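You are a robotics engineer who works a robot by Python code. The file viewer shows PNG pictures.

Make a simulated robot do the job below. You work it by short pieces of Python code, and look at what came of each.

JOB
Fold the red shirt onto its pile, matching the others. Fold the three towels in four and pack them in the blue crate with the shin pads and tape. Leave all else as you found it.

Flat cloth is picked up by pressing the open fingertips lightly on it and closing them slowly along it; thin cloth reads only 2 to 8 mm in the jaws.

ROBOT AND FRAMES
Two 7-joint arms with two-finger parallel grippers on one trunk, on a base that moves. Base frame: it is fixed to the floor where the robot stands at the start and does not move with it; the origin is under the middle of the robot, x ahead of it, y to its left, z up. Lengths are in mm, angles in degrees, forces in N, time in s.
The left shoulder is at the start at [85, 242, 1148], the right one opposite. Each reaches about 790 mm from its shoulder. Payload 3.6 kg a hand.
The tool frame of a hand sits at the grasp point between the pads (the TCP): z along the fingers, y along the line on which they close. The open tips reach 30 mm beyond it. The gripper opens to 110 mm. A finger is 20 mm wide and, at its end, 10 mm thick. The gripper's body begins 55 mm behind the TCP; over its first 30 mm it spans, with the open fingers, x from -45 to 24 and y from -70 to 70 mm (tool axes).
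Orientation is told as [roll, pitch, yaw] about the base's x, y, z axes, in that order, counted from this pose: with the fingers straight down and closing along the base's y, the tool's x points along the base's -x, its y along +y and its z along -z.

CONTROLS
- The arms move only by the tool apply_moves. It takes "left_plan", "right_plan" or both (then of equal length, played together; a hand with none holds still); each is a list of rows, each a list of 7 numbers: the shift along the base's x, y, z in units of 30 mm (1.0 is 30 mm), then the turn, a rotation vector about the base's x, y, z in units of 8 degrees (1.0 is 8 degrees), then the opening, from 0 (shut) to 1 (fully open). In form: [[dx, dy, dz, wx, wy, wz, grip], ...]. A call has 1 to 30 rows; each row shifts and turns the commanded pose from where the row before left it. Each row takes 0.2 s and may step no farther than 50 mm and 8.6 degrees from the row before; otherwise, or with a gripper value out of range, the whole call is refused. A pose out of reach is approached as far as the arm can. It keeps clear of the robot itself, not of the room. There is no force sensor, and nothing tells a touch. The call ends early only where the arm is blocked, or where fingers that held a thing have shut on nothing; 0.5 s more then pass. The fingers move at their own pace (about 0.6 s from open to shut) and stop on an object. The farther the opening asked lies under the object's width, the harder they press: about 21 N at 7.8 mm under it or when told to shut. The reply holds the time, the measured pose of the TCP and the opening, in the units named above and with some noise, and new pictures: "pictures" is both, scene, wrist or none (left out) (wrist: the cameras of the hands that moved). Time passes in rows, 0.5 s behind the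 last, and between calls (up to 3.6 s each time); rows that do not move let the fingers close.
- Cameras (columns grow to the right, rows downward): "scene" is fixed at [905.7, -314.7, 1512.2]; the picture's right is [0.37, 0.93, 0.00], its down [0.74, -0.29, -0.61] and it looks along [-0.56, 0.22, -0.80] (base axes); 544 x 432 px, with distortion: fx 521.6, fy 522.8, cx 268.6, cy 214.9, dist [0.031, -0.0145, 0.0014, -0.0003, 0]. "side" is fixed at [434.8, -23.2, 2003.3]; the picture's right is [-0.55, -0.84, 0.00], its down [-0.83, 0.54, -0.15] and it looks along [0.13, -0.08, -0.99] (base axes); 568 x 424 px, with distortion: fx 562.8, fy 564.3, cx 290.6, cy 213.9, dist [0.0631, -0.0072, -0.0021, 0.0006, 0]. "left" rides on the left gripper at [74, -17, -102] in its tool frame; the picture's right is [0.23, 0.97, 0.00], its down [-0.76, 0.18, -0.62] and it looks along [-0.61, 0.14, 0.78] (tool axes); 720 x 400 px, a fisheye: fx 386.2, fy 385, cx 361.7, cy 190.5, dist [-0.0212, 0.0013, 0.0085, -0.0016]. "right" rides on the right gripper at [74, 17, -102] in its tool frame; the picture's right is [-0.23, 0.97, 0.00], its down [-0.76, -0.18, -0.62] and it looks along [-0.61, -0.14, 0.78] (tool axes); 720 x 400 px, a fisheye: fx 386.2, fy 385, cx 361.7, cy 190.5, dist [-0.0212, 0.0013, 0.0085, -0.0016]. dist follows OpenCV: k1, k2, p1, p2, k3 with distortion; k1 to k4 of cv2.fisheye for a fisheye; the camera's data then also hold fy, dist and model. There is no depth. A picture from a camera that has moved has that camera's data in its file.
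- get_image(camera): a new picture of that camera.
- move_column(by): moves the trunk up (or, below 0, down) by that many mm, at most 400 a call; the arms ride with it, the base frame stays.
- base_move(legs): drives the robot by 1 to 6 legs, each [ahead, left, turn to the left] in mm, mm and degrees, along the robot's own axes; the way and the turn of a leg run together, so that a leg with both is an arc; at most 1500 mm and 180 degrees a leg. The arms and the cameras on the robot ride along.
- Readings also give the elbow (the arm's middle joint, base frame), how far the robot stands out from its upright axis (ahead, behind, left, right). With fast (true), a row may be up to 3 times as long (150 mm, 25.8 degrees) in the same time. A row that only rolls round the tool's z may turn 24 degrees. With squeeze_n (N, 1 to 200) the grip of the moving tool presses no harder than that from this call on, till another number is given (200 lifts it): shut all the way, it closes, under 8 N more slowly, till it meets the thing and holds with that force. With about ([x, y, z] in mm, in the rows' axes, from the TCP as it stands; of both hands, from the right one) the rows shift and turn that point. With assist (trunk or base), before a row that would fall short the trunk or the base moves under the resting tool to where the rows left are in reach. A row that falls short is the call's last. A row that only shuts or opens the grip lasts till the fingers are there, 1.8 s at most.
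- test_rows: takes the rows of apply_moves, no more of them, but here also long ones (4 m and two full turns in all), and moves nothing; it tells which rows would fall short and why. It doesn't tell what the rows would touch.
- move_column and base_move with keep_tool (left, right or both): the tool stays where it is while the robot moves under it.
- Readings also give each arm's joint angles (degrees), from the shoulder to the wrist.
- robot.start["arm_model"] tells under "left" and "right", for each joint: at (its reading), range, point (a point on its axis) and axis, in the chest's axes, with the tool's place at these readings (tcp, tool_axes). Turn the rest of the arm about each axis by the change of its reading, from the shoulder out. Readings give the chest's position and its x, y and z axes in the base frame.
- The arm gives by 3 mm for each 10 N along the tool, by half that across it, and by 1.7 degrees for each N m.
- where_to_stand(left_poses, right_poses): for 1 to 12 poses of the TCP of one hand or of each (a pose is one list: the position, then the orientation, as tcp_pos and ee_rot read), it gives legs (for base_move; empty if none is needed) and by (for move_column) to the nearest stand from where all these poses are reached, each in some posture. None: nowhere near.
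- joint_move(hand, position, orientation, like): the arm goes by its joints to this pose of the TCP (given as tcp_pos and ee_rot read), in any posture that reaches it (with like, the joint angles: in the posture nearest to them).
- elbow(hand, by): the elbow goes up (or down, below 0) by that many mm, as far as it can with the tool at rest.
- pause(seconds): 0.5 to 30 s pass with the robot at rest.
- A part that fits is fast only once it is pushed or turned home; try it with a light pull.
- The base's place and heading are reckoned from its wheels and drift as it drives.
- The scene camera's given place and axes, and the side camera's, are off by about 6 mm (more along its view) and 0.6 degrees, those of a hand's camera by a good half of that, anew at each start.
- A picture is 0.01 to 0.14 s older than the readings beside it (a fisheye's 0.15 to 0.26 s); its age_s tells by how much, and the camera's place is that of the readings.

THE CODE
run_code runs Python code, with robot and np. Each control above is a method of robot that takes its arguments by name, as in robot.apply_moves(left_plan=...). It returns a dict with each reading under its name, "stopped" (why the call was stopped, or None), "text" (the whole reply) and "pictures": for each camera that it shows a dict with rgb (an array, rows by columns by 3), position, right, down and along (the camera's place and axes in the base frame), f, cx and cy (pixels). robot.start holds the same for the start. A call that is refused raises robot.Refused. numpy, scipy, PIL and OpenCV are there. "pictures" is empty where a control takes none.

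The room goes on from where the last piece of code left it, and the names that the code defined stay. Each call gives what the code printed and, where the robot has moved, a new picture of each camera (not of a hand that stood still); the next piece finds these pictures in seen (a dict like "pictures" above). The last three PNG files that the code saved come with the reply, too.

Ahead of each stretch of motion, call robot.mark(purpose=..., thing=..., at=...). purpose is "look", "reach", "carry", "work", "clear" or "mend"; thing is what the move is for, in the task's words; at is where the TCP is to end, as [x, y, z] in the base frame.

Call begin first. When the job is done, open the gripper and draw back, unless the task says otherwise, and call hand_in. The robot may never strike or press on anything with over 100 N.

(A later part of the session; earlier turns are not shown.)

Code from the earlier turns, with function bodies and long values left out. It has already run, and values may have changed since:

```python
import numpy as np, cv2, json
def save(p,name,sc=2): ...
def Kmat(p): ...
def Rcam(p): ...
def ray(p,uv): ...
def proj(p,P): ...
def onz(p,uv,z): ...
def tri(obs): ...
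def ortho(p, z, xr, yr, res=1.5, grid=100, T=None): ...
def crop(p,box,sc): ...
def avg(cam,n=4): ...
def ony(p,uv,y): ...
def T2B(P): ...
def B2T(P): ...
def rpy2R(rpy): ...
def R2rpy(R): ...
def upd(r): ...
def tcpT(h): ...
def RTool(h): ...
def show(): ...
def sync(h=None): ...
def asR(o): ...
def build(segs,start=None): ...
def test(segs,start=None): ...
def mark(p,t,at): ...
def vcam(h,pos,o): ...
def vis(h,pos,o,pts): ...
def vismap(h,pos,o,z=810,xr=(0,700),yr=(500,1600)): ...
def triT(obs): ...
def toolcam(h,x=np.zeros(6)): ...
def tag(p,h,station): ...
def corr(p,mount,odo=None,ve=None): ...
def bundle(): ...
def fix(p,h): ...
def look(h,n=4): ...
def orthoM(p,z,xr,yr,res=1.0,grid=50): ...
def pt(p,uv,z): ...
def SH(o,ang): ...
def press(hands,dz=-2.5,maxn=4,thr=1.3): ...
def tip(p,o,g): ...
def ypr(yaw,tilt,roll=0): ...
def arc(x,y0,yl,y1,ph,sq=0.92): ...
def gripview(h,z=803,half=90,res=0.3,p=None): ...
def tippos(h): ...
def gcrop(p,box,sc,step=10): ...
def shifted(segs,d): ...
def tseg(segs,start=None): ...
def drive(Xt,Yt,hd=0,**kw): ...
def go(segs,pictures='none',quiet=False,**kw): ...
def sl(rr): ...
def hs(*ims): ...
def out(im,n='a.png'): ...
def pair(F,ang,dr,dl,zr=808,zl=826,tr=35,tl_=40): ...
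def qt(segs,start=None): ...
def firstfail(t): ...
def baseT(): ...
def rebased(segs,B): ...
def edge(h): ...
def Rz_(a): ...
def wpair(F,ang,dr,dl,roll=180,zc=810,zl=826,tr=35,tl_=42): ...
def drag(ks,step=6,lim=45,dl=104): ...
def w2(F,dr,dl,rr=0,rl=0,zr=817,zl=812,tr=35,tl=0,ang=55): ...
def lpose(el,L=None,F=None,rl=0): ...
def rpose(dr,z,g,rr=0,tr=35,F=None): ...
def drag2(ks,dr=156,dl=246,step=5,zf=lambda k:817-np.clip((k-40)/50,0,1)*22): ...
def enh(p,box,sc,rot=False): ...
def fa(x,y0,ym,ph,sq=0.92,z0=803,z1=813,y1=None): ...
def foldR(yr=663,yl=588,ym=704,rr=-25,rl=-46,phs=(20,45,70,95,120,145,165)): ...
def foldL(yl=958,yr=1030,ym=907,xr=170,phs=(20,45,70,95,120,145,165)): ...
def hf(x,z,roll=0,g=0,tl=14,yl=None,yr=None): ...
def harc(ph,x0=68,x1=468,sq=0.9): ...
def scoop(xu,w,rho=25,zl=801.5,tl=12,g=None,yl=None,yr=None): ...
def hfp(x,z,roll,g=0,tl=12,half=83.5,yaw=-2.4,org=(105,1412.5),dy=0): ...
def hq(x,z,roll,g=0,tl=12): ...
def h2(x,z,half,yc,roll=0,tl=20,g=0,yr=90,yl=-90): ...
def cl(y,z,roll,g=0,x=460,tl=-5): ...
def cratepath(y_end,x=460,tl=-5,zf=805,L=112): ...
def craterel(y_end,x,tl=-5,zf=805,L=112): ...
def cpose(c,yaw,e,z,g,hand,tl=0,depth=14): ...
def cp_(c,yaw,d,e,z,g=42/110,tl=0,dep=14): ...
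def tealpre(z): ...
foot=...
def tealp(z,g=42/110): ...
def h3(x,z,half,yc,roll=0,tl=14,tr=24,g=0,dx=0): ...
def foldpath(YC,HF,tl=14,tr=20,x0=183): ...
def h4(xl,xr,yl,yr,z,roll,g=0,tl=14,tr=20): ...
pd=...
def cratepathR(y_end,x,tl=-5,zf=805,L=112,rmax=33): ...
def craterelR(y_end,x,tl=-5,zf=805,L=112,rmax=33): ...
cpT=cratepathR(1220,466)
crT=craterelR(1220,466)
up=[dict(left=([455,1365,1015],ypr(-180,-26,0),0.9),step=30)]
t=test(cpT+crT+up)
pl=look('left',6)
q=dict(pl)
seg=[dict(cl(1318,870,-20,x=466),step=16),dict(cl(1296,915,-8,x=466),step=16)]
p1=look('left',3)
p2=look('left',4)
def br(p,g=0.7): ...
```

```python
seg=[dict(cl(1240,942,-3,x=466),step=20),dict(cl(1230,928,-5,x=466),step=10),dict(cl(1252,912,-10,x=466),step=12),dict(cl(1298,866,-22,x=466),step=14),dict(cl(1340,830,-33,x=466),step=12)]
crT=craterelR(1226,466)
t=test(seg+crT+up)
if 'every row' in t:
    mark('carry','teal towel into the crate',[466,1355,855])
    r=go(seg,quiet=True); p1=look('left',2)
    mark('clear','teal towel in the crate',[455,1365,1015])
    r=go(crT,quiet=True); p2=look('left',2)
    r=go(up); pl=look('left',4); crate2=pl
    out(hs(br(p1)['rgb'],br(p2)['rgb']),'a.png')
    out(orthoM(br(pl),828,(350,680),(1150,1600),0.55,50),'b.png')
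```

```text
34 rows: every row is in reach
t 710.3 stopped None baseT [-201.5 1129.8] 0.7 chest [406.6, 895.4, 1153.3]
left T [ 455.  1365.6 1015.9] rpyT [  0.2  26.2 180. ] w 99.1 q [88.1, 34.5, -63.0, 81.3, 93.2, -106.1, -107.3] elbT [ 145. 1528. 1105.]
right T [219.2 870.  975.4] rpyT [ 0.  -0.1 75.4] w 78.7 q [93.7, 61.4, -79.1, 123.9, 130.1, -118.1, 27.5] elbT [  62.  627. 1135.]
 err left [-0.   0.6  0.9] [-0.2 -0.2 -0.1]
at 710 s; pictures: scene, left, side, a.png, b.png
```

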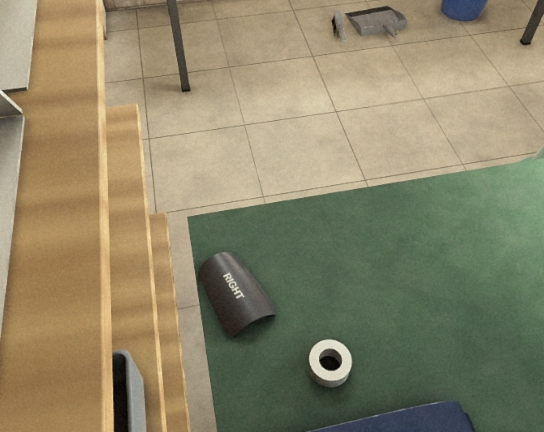

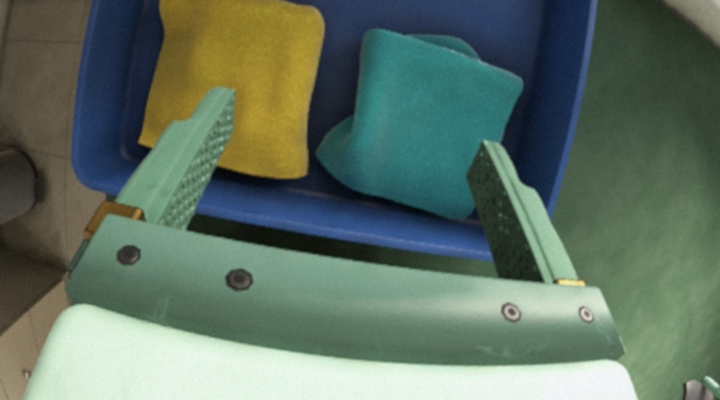

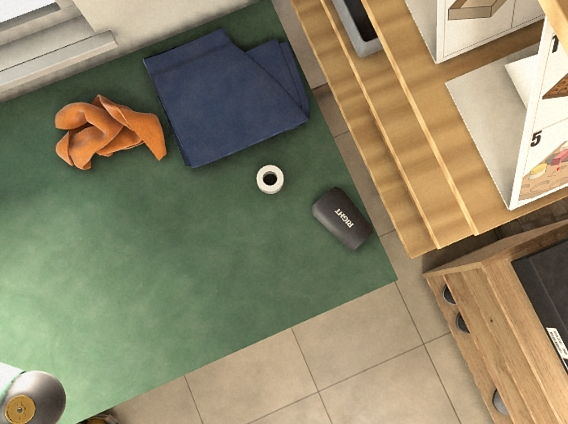

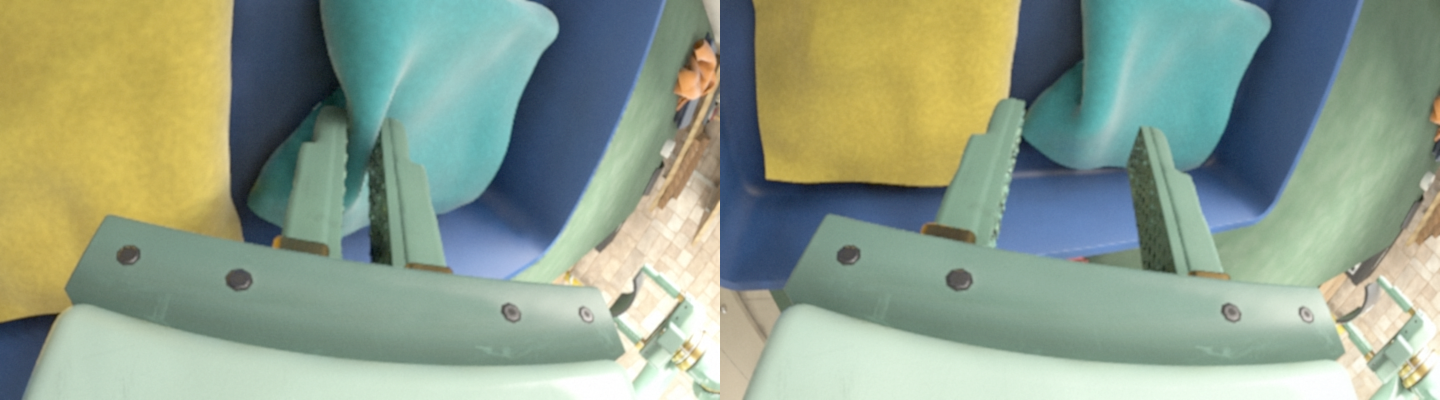

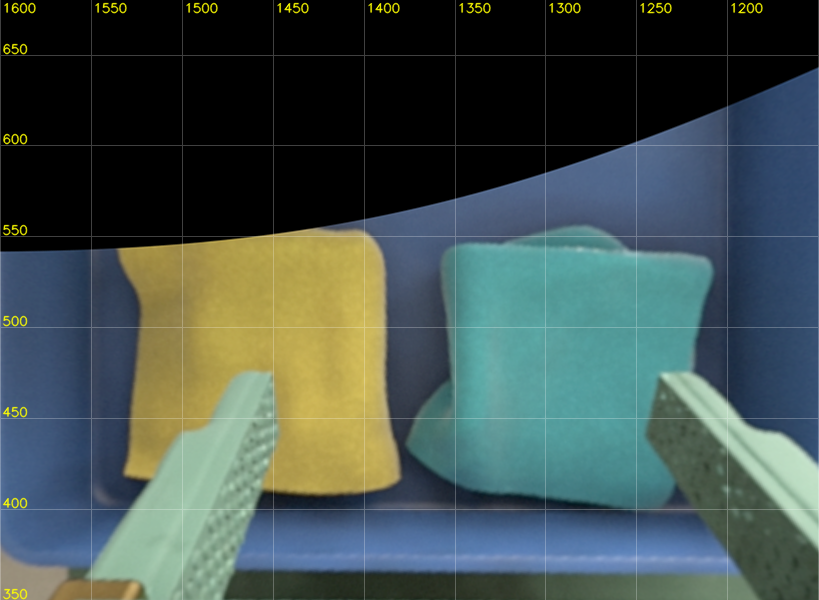

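```python
out(hs(gcrop(br(crate2),(300,10,540,235),3.5,20),enh(crate2,(300,10,540,235),3.5)),'a.png')
out(hs(gcrop(br(pd),(90,330,330,424),3.5,20),orthoM(br(pd),250,(-450,250),(150,1000),1.6,100)),'b.png')
print(robot.start.get('stands out'))
import re
print(robot.start['text'][:1800])
```

```text
[420.0, 270.0, 410.0, 580.0]
clock: 0.0
left_tcp_pos: [342.2, 63.3, 1052.8]
left_ee_rot: [-0.3, 0.0, -0.1]
left_gripper_width: 109.9
left_joint angles: [125.5, 26.1, -94.7, 125.8, 142.3, -98.6, 127.3]
left_elbow: [351.1, 352.9, 1270.0]
right_tcp_pos: [327.4, -251.7, 922.3]
right_ee_rot: [-0.2, -0.1, -0.1]
right_gripper_width: 109.9
right_joint angles: [75.2, 67.5, -71.6, 143.4, 119.1, -116.3, 112.9]
right_elbow: [220.2, -518.9, 1094.9]
trunk travel left (down, up): [-265.0, 498.0]
robot x, y, heading: [1.0, -0.0, -0.4]
stands out: [420.0, 270.0, 410.0, 580.0]
chest position: [65.6, 0.1, 1151.5]
chest axes: [[0.9834, 0.0, -0.1813], [0.0, 1.0, 0.0001], [0.1813, -0.0001, 0.9834]]
at 710 s; pictures: a.png, b.png
```

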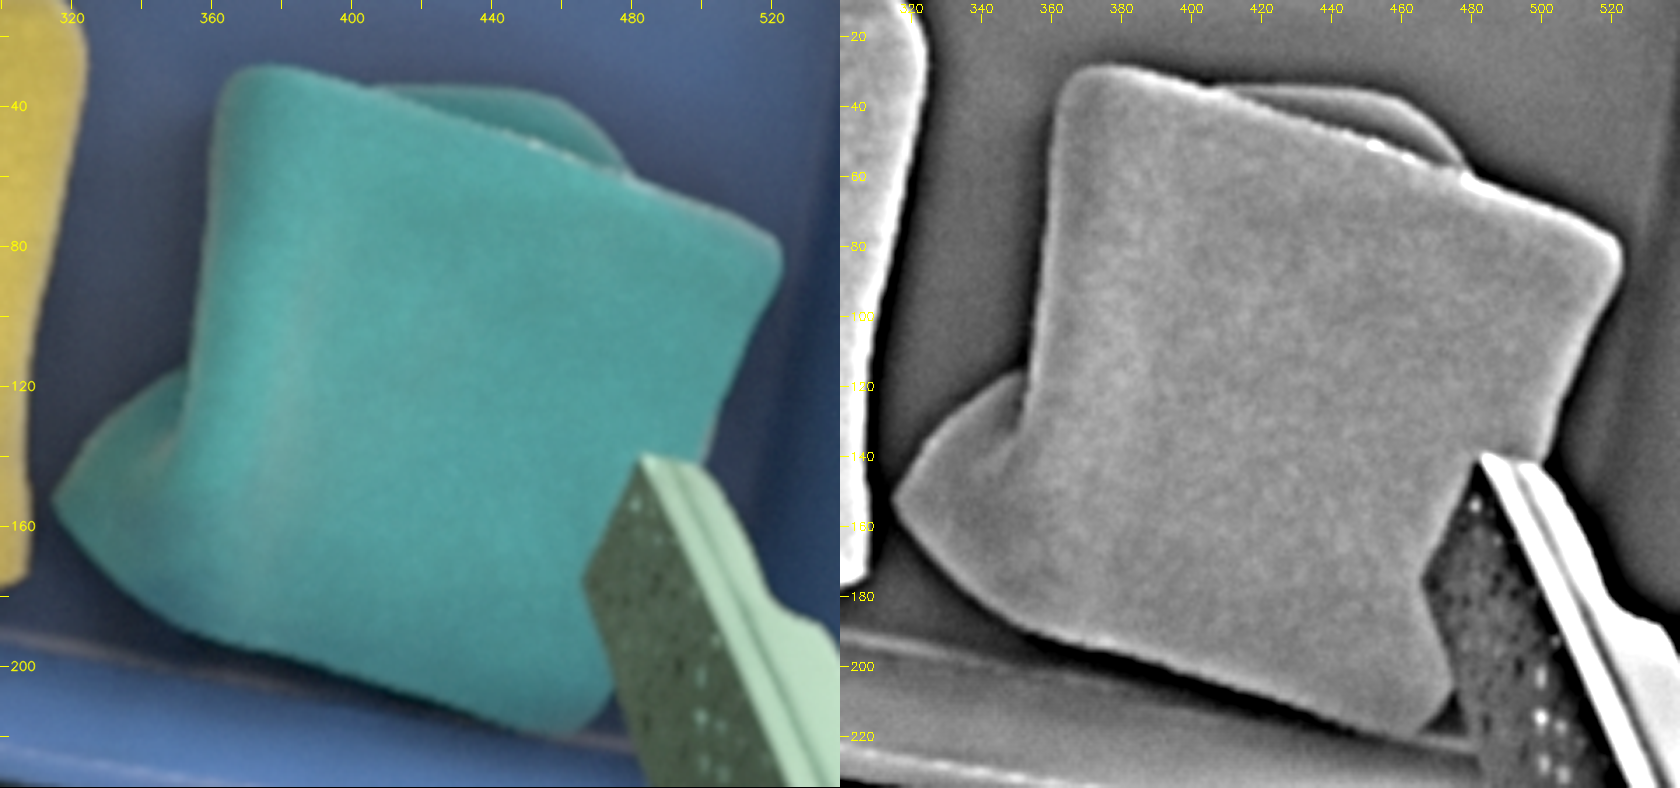

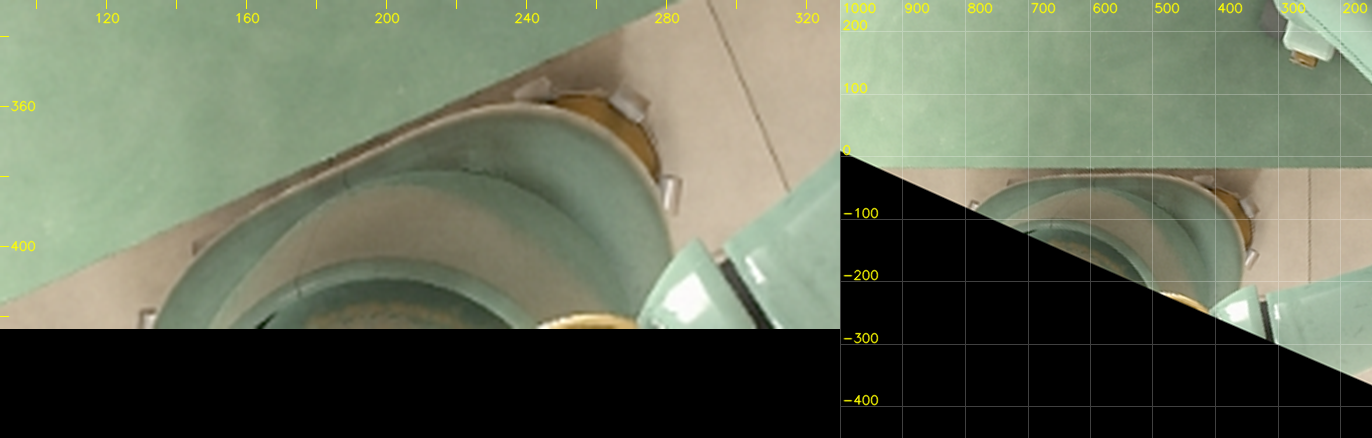

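```python
out(gcrop(br(p2),(0,0,600,240),2.4,20),'a.png'); out(gcrop(br(crate2),(120,0,540,235),3.4,20),'b.png')
for nm,a,b in (('teal bulge',(315,152),(305,119)),('teal far end corner',(522,84),(549,20)),('teal dcone',(351,138),(362,103)),('teal near end',(464,218),(466,170)),('yellow near-left',(138,143),(45,180)),):
    print(nm,triT([(crate2,a),(p2,b)]))
print(B2T(p2['position']),B2T(crate2['position']))
```

```text
teal bulge (array([ 434.1, 1376.6,  814.9]), [0.3, 0.3])
teal far end corner (array([ 532.9, 1207. ,  822.3]), [1.3, 1.3])
teal dcone (array([ 453.4, 1350.5,  833.7]), [0.5, 0.5])
teal near end (array([ 397.7, 1235.1,  820.1]), [3.7, 3.7])
yellow near-left (array([ 422.8, 1525.6,  850.8]), [4.5, 4.5])
[ 531.55893806 1444.09962428 1023.50737037] [ 476.16258145 1382.97744877 1138.84257254]
at 710 s; pictures: a.png, b.png
```

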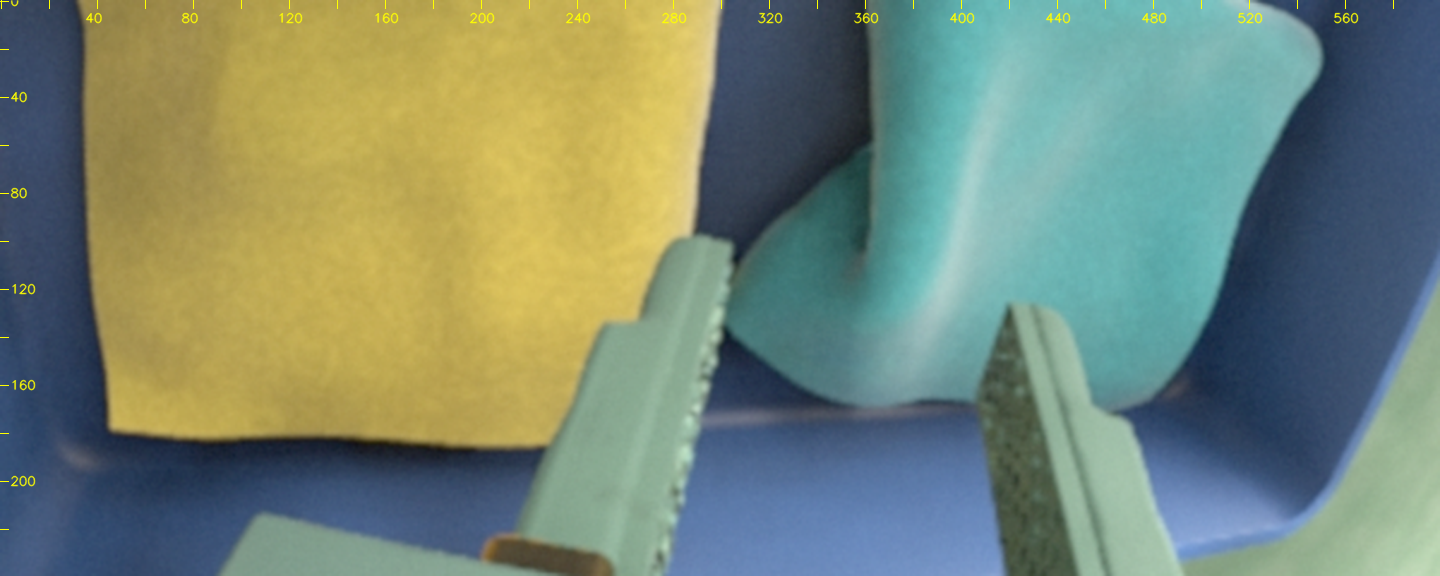

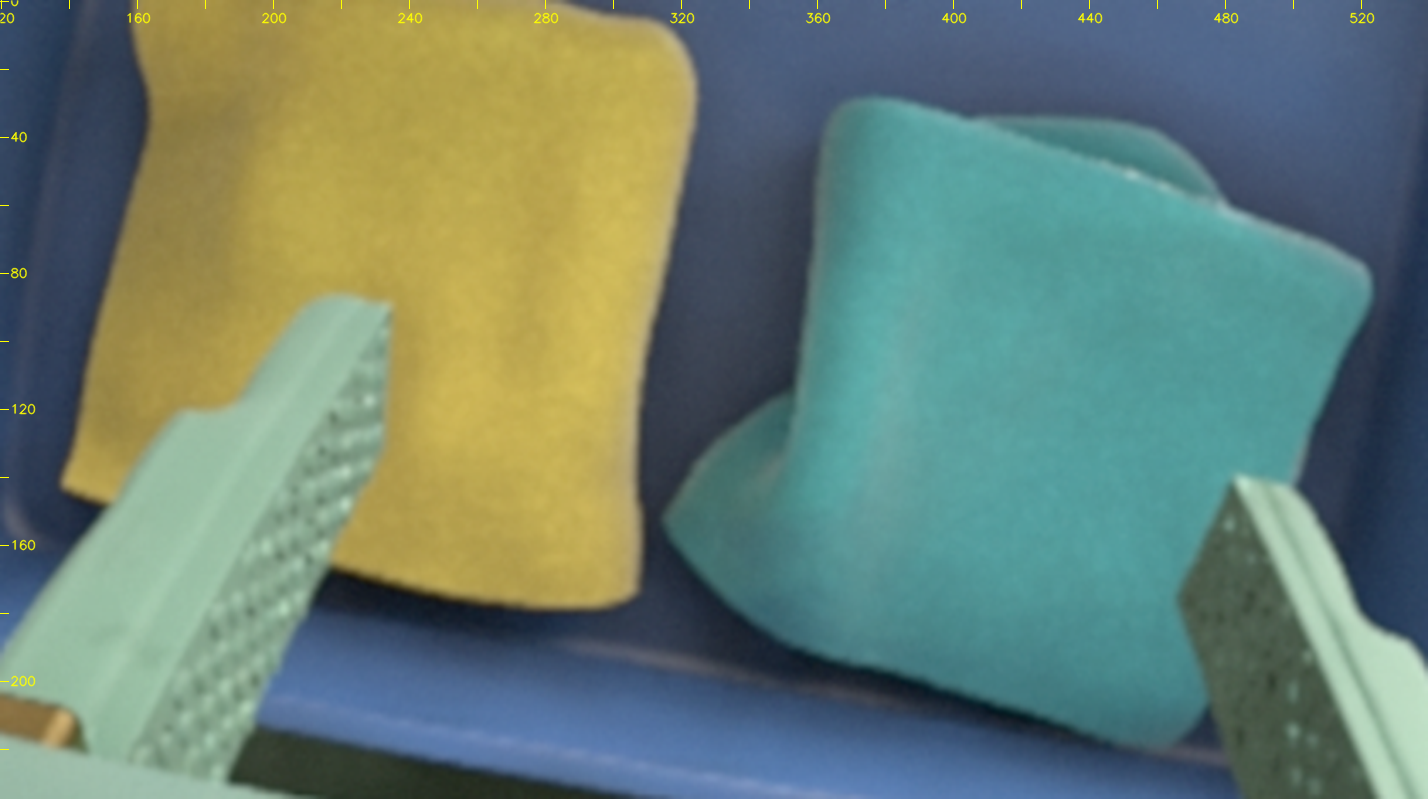

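```python
for z in (805,812,820,828,836,845):
    print(z,'crate2',pt(crate2,(138,143),z).round(),'p2',pt(p2,(45,180),z).round(),'p1',pt(p1,(0,322),z).round())
for z in (805,815,825,835,845):
    print(z,'edge mid crate2',pt(crate2,(152,80),z).round(),'p2',pt(p2,(36,60),z).round(),pt(p2,(38,110),z).round())
print('floor corner', pt(crate2,(125,157),805).round(), pt(p2,(33,191),805).round(), triT([(crate2,(125,157)),(p2,(33,191))]))
```

```text
805 crate2 [ 414. 1542.  805.] p2 [ 393. 1554.  805.] p1 [ 387. 1513.  805.]
812 crate2 [ 416. 1539.  812.] p2 [ 397. 1550.  812.] p1 [ 395. 1509.  812.]
820 crate2 [ 417. 1535.  820.] p2 [ 402. 1546.  820.] p1 [ 404. 1503.  820.]
828 crate2 [ 419. 1531.  828.] p2 [ 407. 1542.  828.] p1 [ 413. 1498.  828.]
836 crate2 [ 420. 1528.  836.] p2 [ 412. 1538.  836.] p1 [ 421. 1493.  836.]
845 crate2 [ 422. 1523.  845.] p2 [ 418. 1533.  845.] p1 [ 431. 1487.  845.]
805 edge mid crate2 [ 474. 1536.  805.] p2 [ 474. 1544.  805.] [ 442. 1547.  805.]
815 edge mid crate2 [ 474. 1532.  815.] p2 [ 476. 1540.  815.] [ 447. 1543.  815.]
825 edge mid crate2 [ 474. 1527.  825.] p2 [ 479. 1535.  825.] [ 451. 1538.  825.]
835 edge mid crate2 [ 474. 1523.  835.] p2 [ 482. 1530.  835.] [ 455. 1533.  835.]
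845 edge mid crate2 [ 474. 1518.  845.] p2 [ 484. 1526.  845.] [ 459. 1528.  845.]
floor corner [ 399. 1556.  805.] [ 385. 1566.  805.] (array([ 406.3, 1544. ,  835.9]), [4.0, 4.0])
at 710 s; pictures: none, as the robot has not moved
```

```python
XT=468
pin=[dict(cl(1262,900,0,g=32/110,x=XT),step=35),dict(cl(1238,850,0,g=32/110,x=XT),step=22),dict(cl(1235,808,0,g=32/110,x=XT),step=12)]
lif=[dict(cl(1250,850,0,x=XT),step=14),dict(cl(1290,960,0,x=XT-2,tl=-7),step=25),dict(cl(1350,1078,0,x=XT-4,tl=-10),step=28),dict(cl(1378,1072,2,x=XT-4,tl=-10),step=14)]
layb=[dict(cl(1362,1050,3,x=XT-2,tl=-9),step=12),dict(cl(1270,980,5,x=XT,tl=-7),step=20),dict(cl(1172,922,5,x=XT),step=20),dict(cl(1198,938,-3,x=XT),step=14),dict(cl(1240,932,-12,x=XT),step=16),dict(cl(1292,890,-22,x=XT),step=16)]
print(qt(pin+lif+layb)[:600])
```

```text
left hand would fall short: row 10 (row 10: the arm is stretched; short by 26.0 mm and 1.0 degrees; another posture of the arm reaches the last pose; with assist the robot looks for a place from which the rows are in reach)
at 710 s; pictures: scene, side
```

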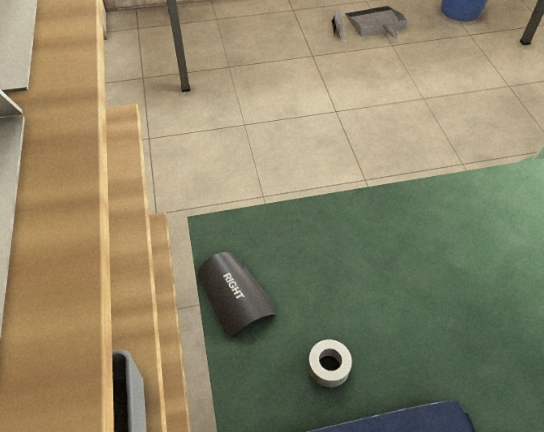

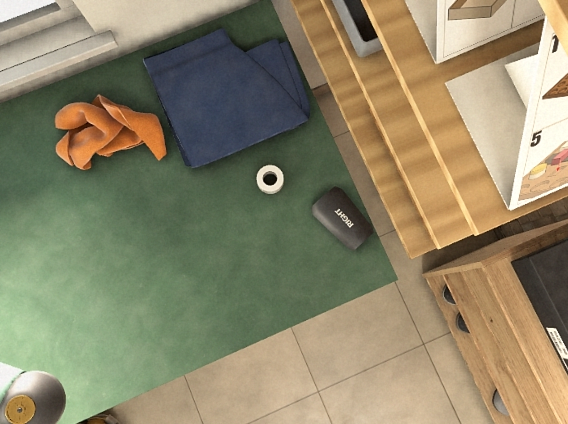

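```python
layb=[dict(cl(1362,1050,0,x=XT-2,tl=-9),step=12),dict(cl(1270,980,-4,x=XT,tl=-8),step=20),dict(cl(1172,922,-10,x=XT,tl=-8),step=20),dict(cl(1198,938,-10,x=XT,tl=-7),step=14),dict(cl(1240,932,-14,x=XT),step=16),dict(cl(1292,890,-22,x=XT),step=16)]
t=qt(pin+lif+layb); print(t[:400])
if 'every row' in t:
    mark('mend','teal towel: take its upper end to refold it',[XT,1235,838])
    r=go(pin[:2]); pl=look('left',4)
    out(gcrop(foot(br(pl),pin[2]['left'],32),(150,0,560,260),2.6,20),'a.png')
    out(orthoM(br(pl),812,(380,560),(1160,1400),0.3,20),'b.png')
```

```text
every row is in reach
t 712.1 stopped None baseT [-201.5 1129.8] 0.7 chest [406.5, 895.3, 1153.3]
left T [ 468.1 1237.5  880.5] rpyT [  0.    5.  179.9] w 31.9 q [86.6, 0.6, -68.0, 31.9, 93.9, -102.4, -120.2] elbT [ 185. 1349. 1086.]
right T [219.1 869.8 975.5] rpyT [-0.  -0.1 75.3] w 78.7 q [93.7, 61.4, -79.1, 123.9, 130.1, -118.1, 27.5] elbT [  62.  627. 1136.]
 err left [-0.6 -0.5  0.3] [ 0.  -0.  -0.1]
at 712 s; pictures: scene, left, side, a.png, b.png
```

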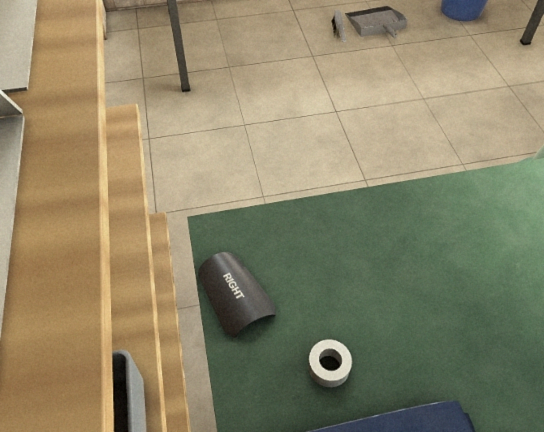

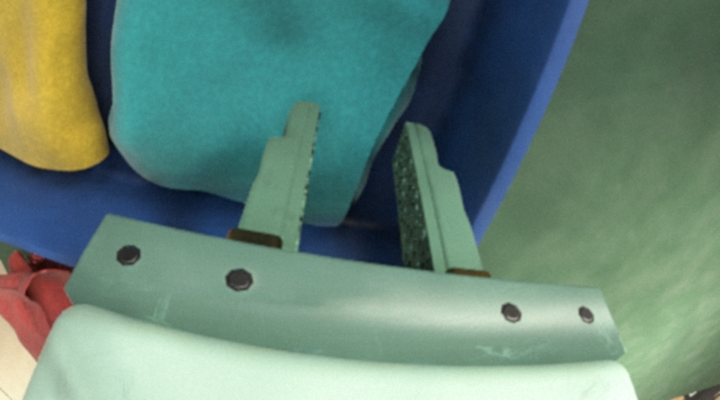

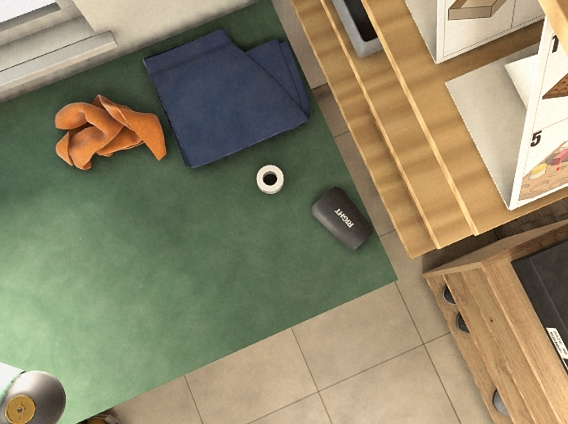

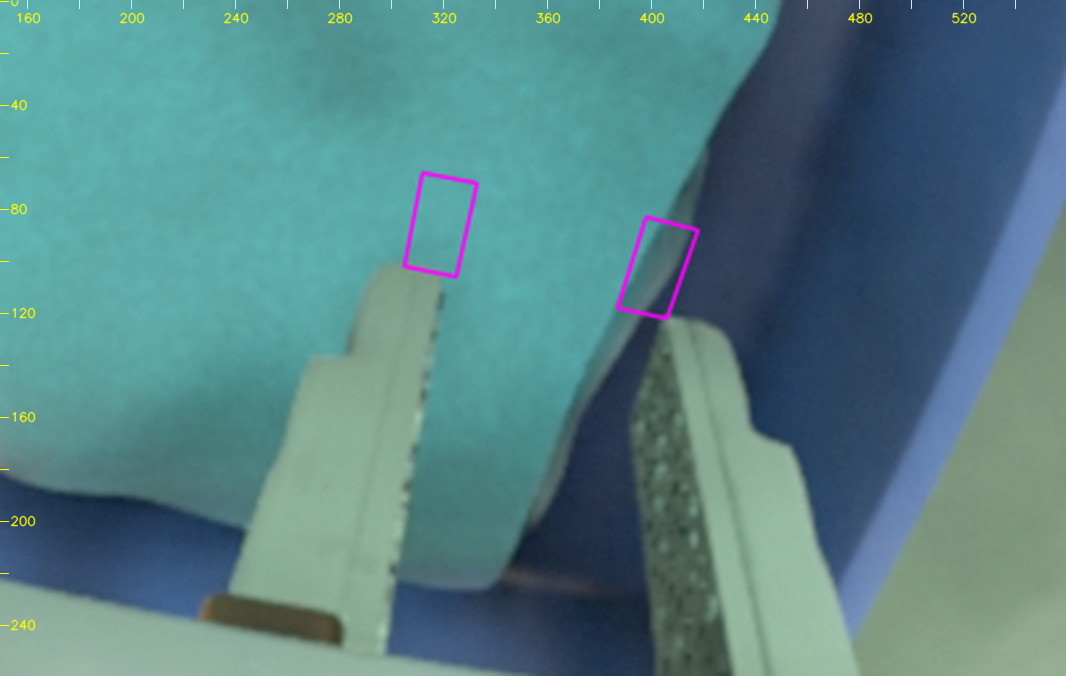

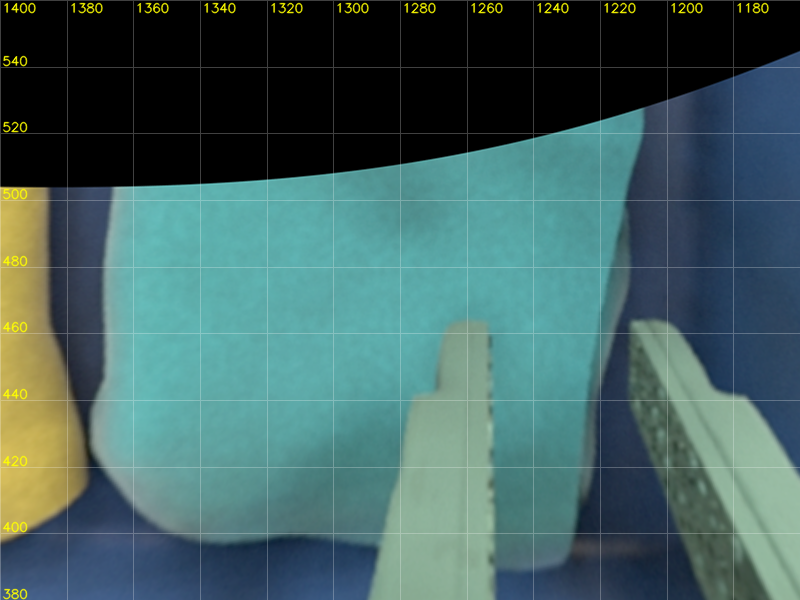

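```python
print('rim inner',[pt(pl,uv,879).round() for uv in ((568,2),(520,125),(472,238))])
g=36/110
r=go([dict(cl(1232,822,0,g=g,x=XT),step=14),dict(cl(1232,809,0,g=g,x=XT),step=5),dict(left=(None,None,g),n=1)])
pl=look('left',2)
```

```text
rim inner [array([ 542., 1189.,  879.]), array([ 498., 1190.,  879.]), array([ 449., 1188.,  879.])]
t 713.7 stopped None baseT [-201.5 1129.8] 0.7 chest [405.0, 895.2, 1153.5]
left T [ 468.7 1231.8  844.9] rpyT [ -0.5   5.2 179.9] w 35.3 q [85.5, -5.8, -68.6, 18.5, 89.5, -93.8, -129.3] elbT [ 179. 1314. 1082.]
right T [218.1 869.6 975.3] rpyT [ 0.  -0.2 75.4] w 78.7 q [93.7, 61.4, -79.1, 123.9, 130.0, -118.0, 27.5] elbT [  62.  627. 1135.]
 err left [ 0.  -0.2  5.7] [ 0.5 -0.2 -0.1]
at 714 s; pictures: scene, left, side
```

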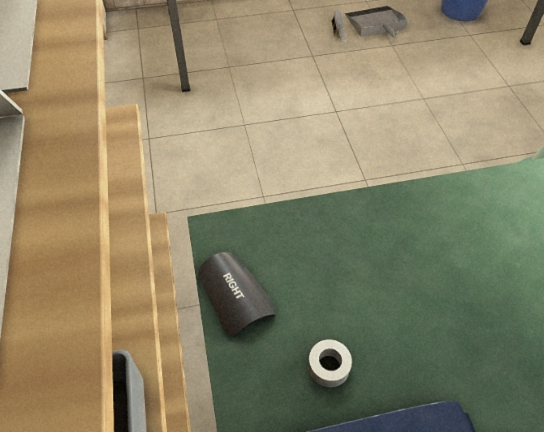

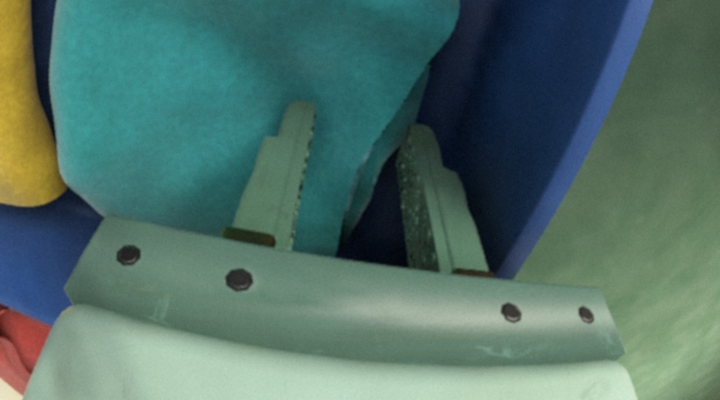

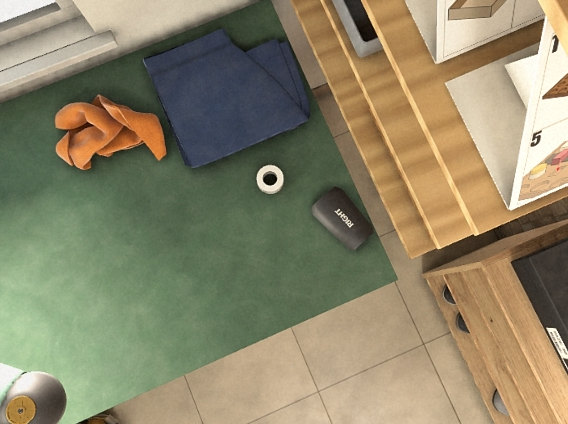

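```python
pl=look('left',8)
out(hs(gcrop(br(pl,0.55),(300,20,480,270),4,20),enh(pl,(300,20,480,270),4)),'a.png')
```

```text
at 714 s; pictures: a.png
```

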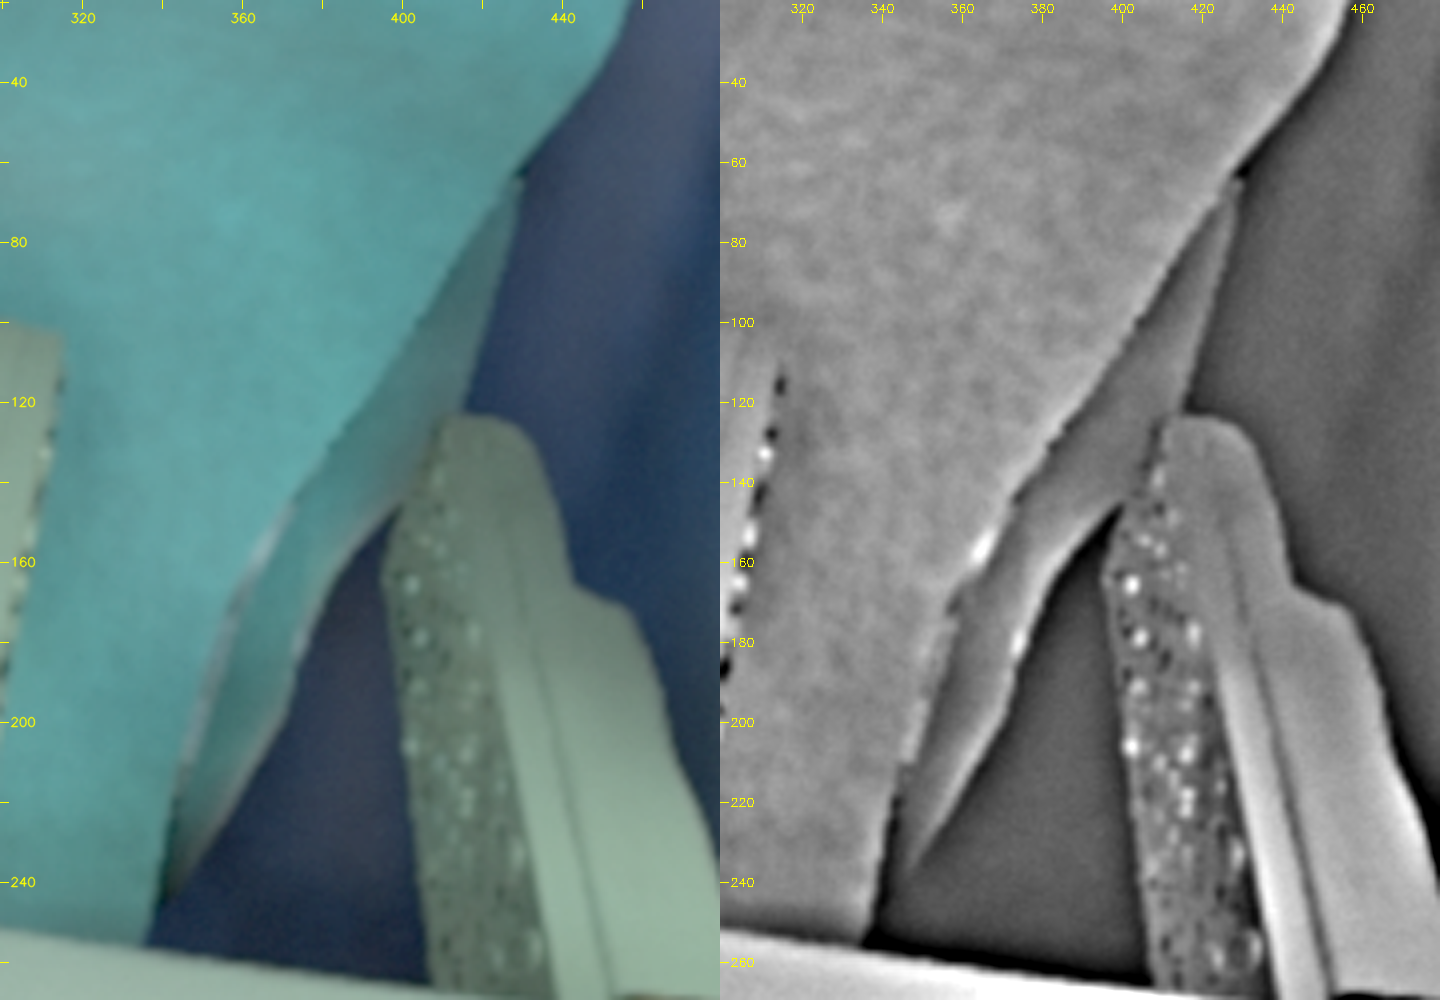

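```python
r=go([dict(cl(1232,811,0,g=30/110,x=XT),n=1),dict(left=(None,None,0),n=5),dict(left=(None,None,0),n=1)])
r=go([dict(cl(1242,845,0,x=XT),step=10)])
pl=look('left',3); out(br(pl)['rgb'],'a.png')
```

```text
t 720.3 stopped None baseT [-201.5 1129.8] 0.7 chest [405.7, 895.1, 1153.3]
left T [ 468.7 1231.5  845.7] rpyT [1.000e-01 5.200e+00 1.798e+02] w 7.9 q [85.0, -4.4, -68.3, 21.4, 89.8, -94.6, -127.9] elbT [ 179. 1321. 1079.]
right T [218.5 869.7 975.4] rpyT [ 0.  -0.2 75.3] w 78.7 q [93.7, 61.4, -79.1, 123.9, 130.1, -118.1, 27.5] elbT [  62.  627. 1136.]
 err left [ 0.1 -0.5  4.5] [-0.1 -0.2 -0.2]
t 721.7 stopped None baseT [-201.5 1129.8] 0.7 chest [406.3, 895.3, 1153.4]
left T [ 468.9 1242.1  876.2] rpyT [  0.3   5.  179.8] w 7.4 q [85.7, 1.1, -66.5, 32.0, 92.6, -102.3, -121.0] elbT [ 183. 1352. 1083.]
right T [219.1 869.6 975.6] rpyT [-0.  -0.1 75.3] w 78.7 q [93.8, 61.4, -79.1, 123.9, 130.1, -118.1, 27.5] elbT [  62.  627. 1136.]
 err left [0.2 0.1 1. ] [-0.3  0.  -0.2]
at 722 s; pictures: scene, left, side, a.png
```

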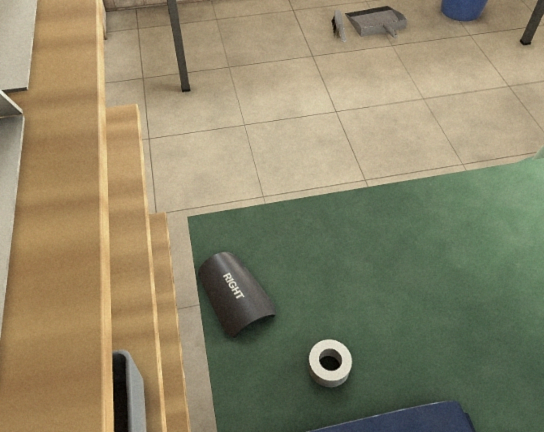

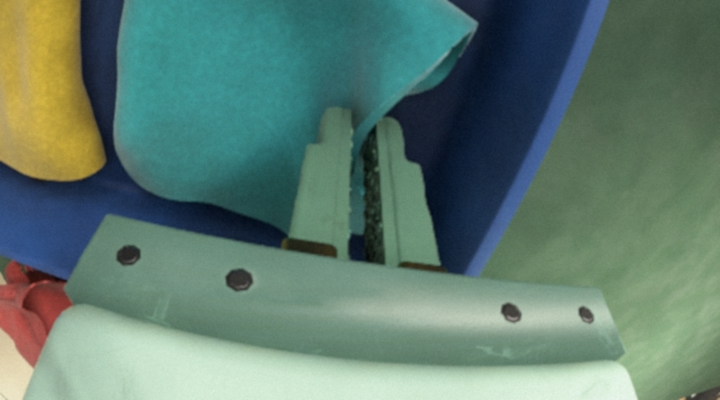

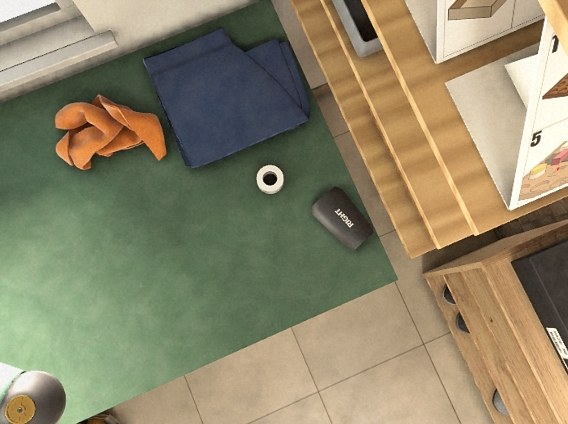

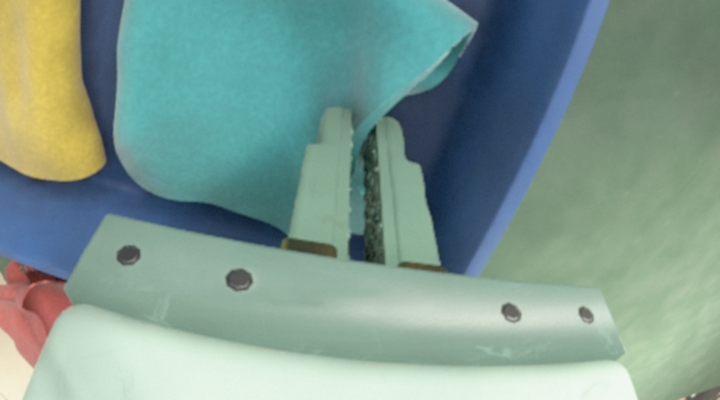

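```python
r=go([dict(cl(1285,900,0,x=XT),step=16),dict(cl(1345,930,0,x=XT),step=16)])
pl=look('left',4); out(gcrop(br(pl),(200,0,600,260),2.8,20),'a.png')
out(orthoM(br(pl),812,(380,560),(1160,1400),0.3,20),'b.png')
```

```text
t 724.3 stopped None baseT [-201.5 1129.8] 0.7 chest [406.5, 895.3, 1152.5]
left T [ 468.7 1345.1  961.4] rpyT [  0.3   5.  179.9] w 7.4 q [91.0, 17.5, -64.3, 47.1, 105.1, -117.3, -116.3] elbT [ 181. 1442. 1112.]
right T [219.  869.7 975.5] rpyT [-0.  -0.1 75.3] w 78.7 q [93.9, 61.4, -79.0, 124.0, 130.3, -118.2, 27.6] elbT [  63.  627. 1135.]
 err left [0.  0.1 1.2] [-0.3  0.  -0.1]
at 725 s; pictures: scene, left, side, a.png, b.png
```

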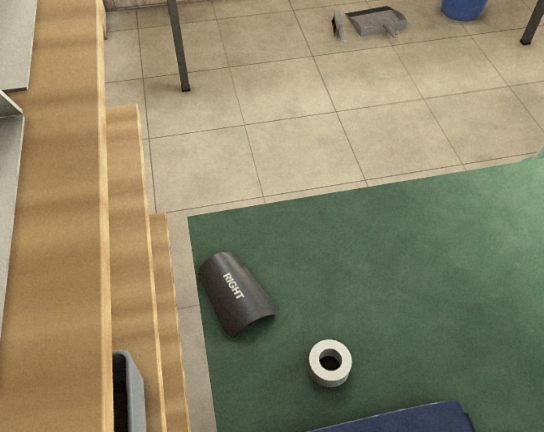

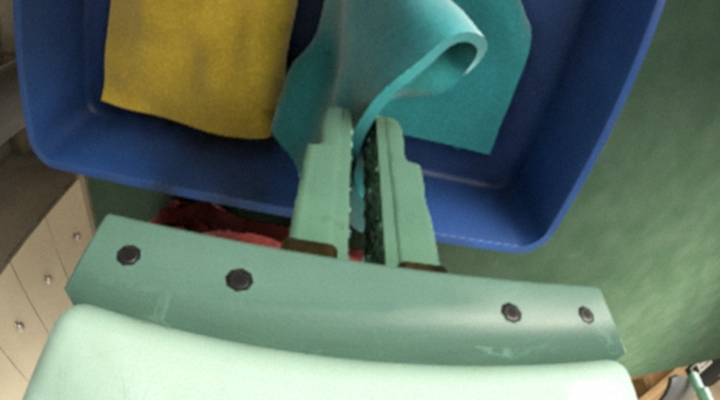

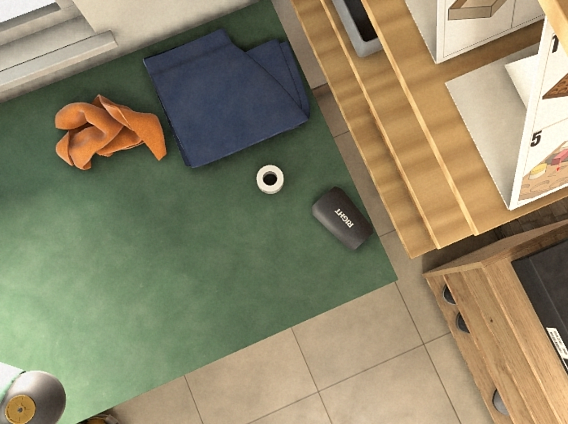

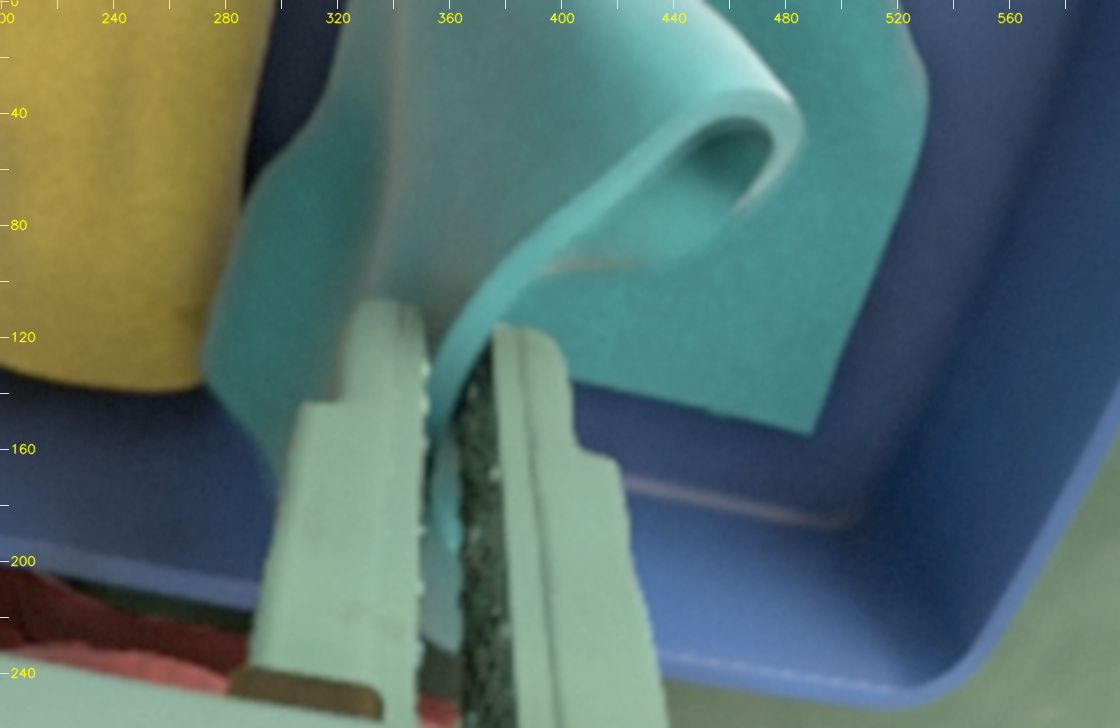

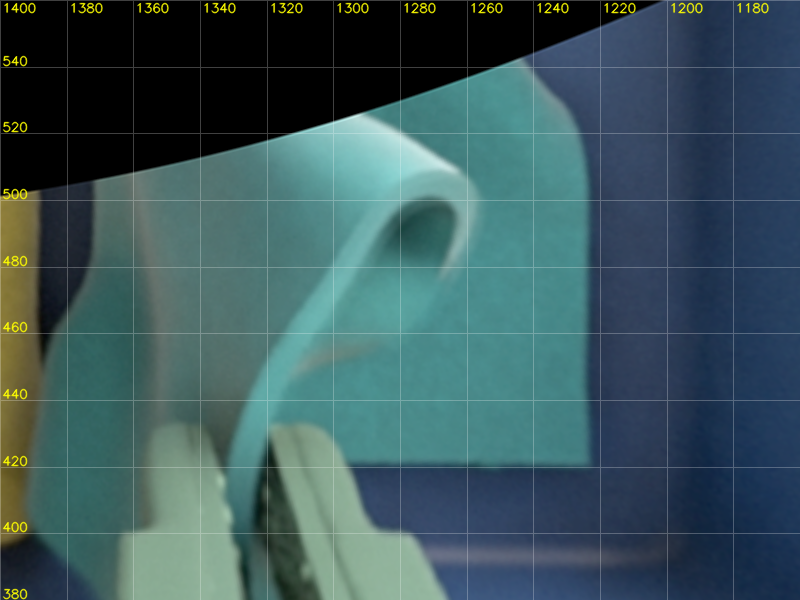

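```python
sA=[dict(cl(1345,972,0,x=482,tl=-10),step=14)]
sB=[dict(cl(1312,938,0,x=484,tl=-11),step=14),dict(cl(1272,895,0,x=485,tl=-12),step=14),dict(cl(1250,855,0,x=485,tl=-12),step=12),dict(cl(1243,830,2,x=485,tl=-12),step=9)]
t=test(sA+sB)
if 'every row' in t:
    mark('mend','teal towel: refold in the crate',[480,1243,860])
    r=go(sA+sB[:2]); pl=look('left',4); out(gcrop(br(pl),(200,0,600,260),2.8,20),'a.png')
```

```text
20 rows: every row is in reach
t 728.3 stopped None baseT [-201.5 1129.8] 0.7 chest [406.6, 895.2, 1152.3]
left T [ 486.2 1272.6  926.8] rpyT [-1.000e-01  1.200e+01  1.798e+02] w 7.4 q [88.9, 9.7, -68.5, 45.0, 93.8, -102.7, -116.8] elbT [ 186. 1399. 1097.]
right T [219.1 869.7 975.5] rpyT [-0.  -0.1 75.3] w 78.7 q [93.9, 61.4, -79.0, 124.0, 130.3, -118.2, 27.6] elbT [  63.  627. 1135.]
 err left [-0.3  0.6  0.8] [ 0.1 -0.  -0.2]
at 729 s; pictures: scene, left, side, a.png
```

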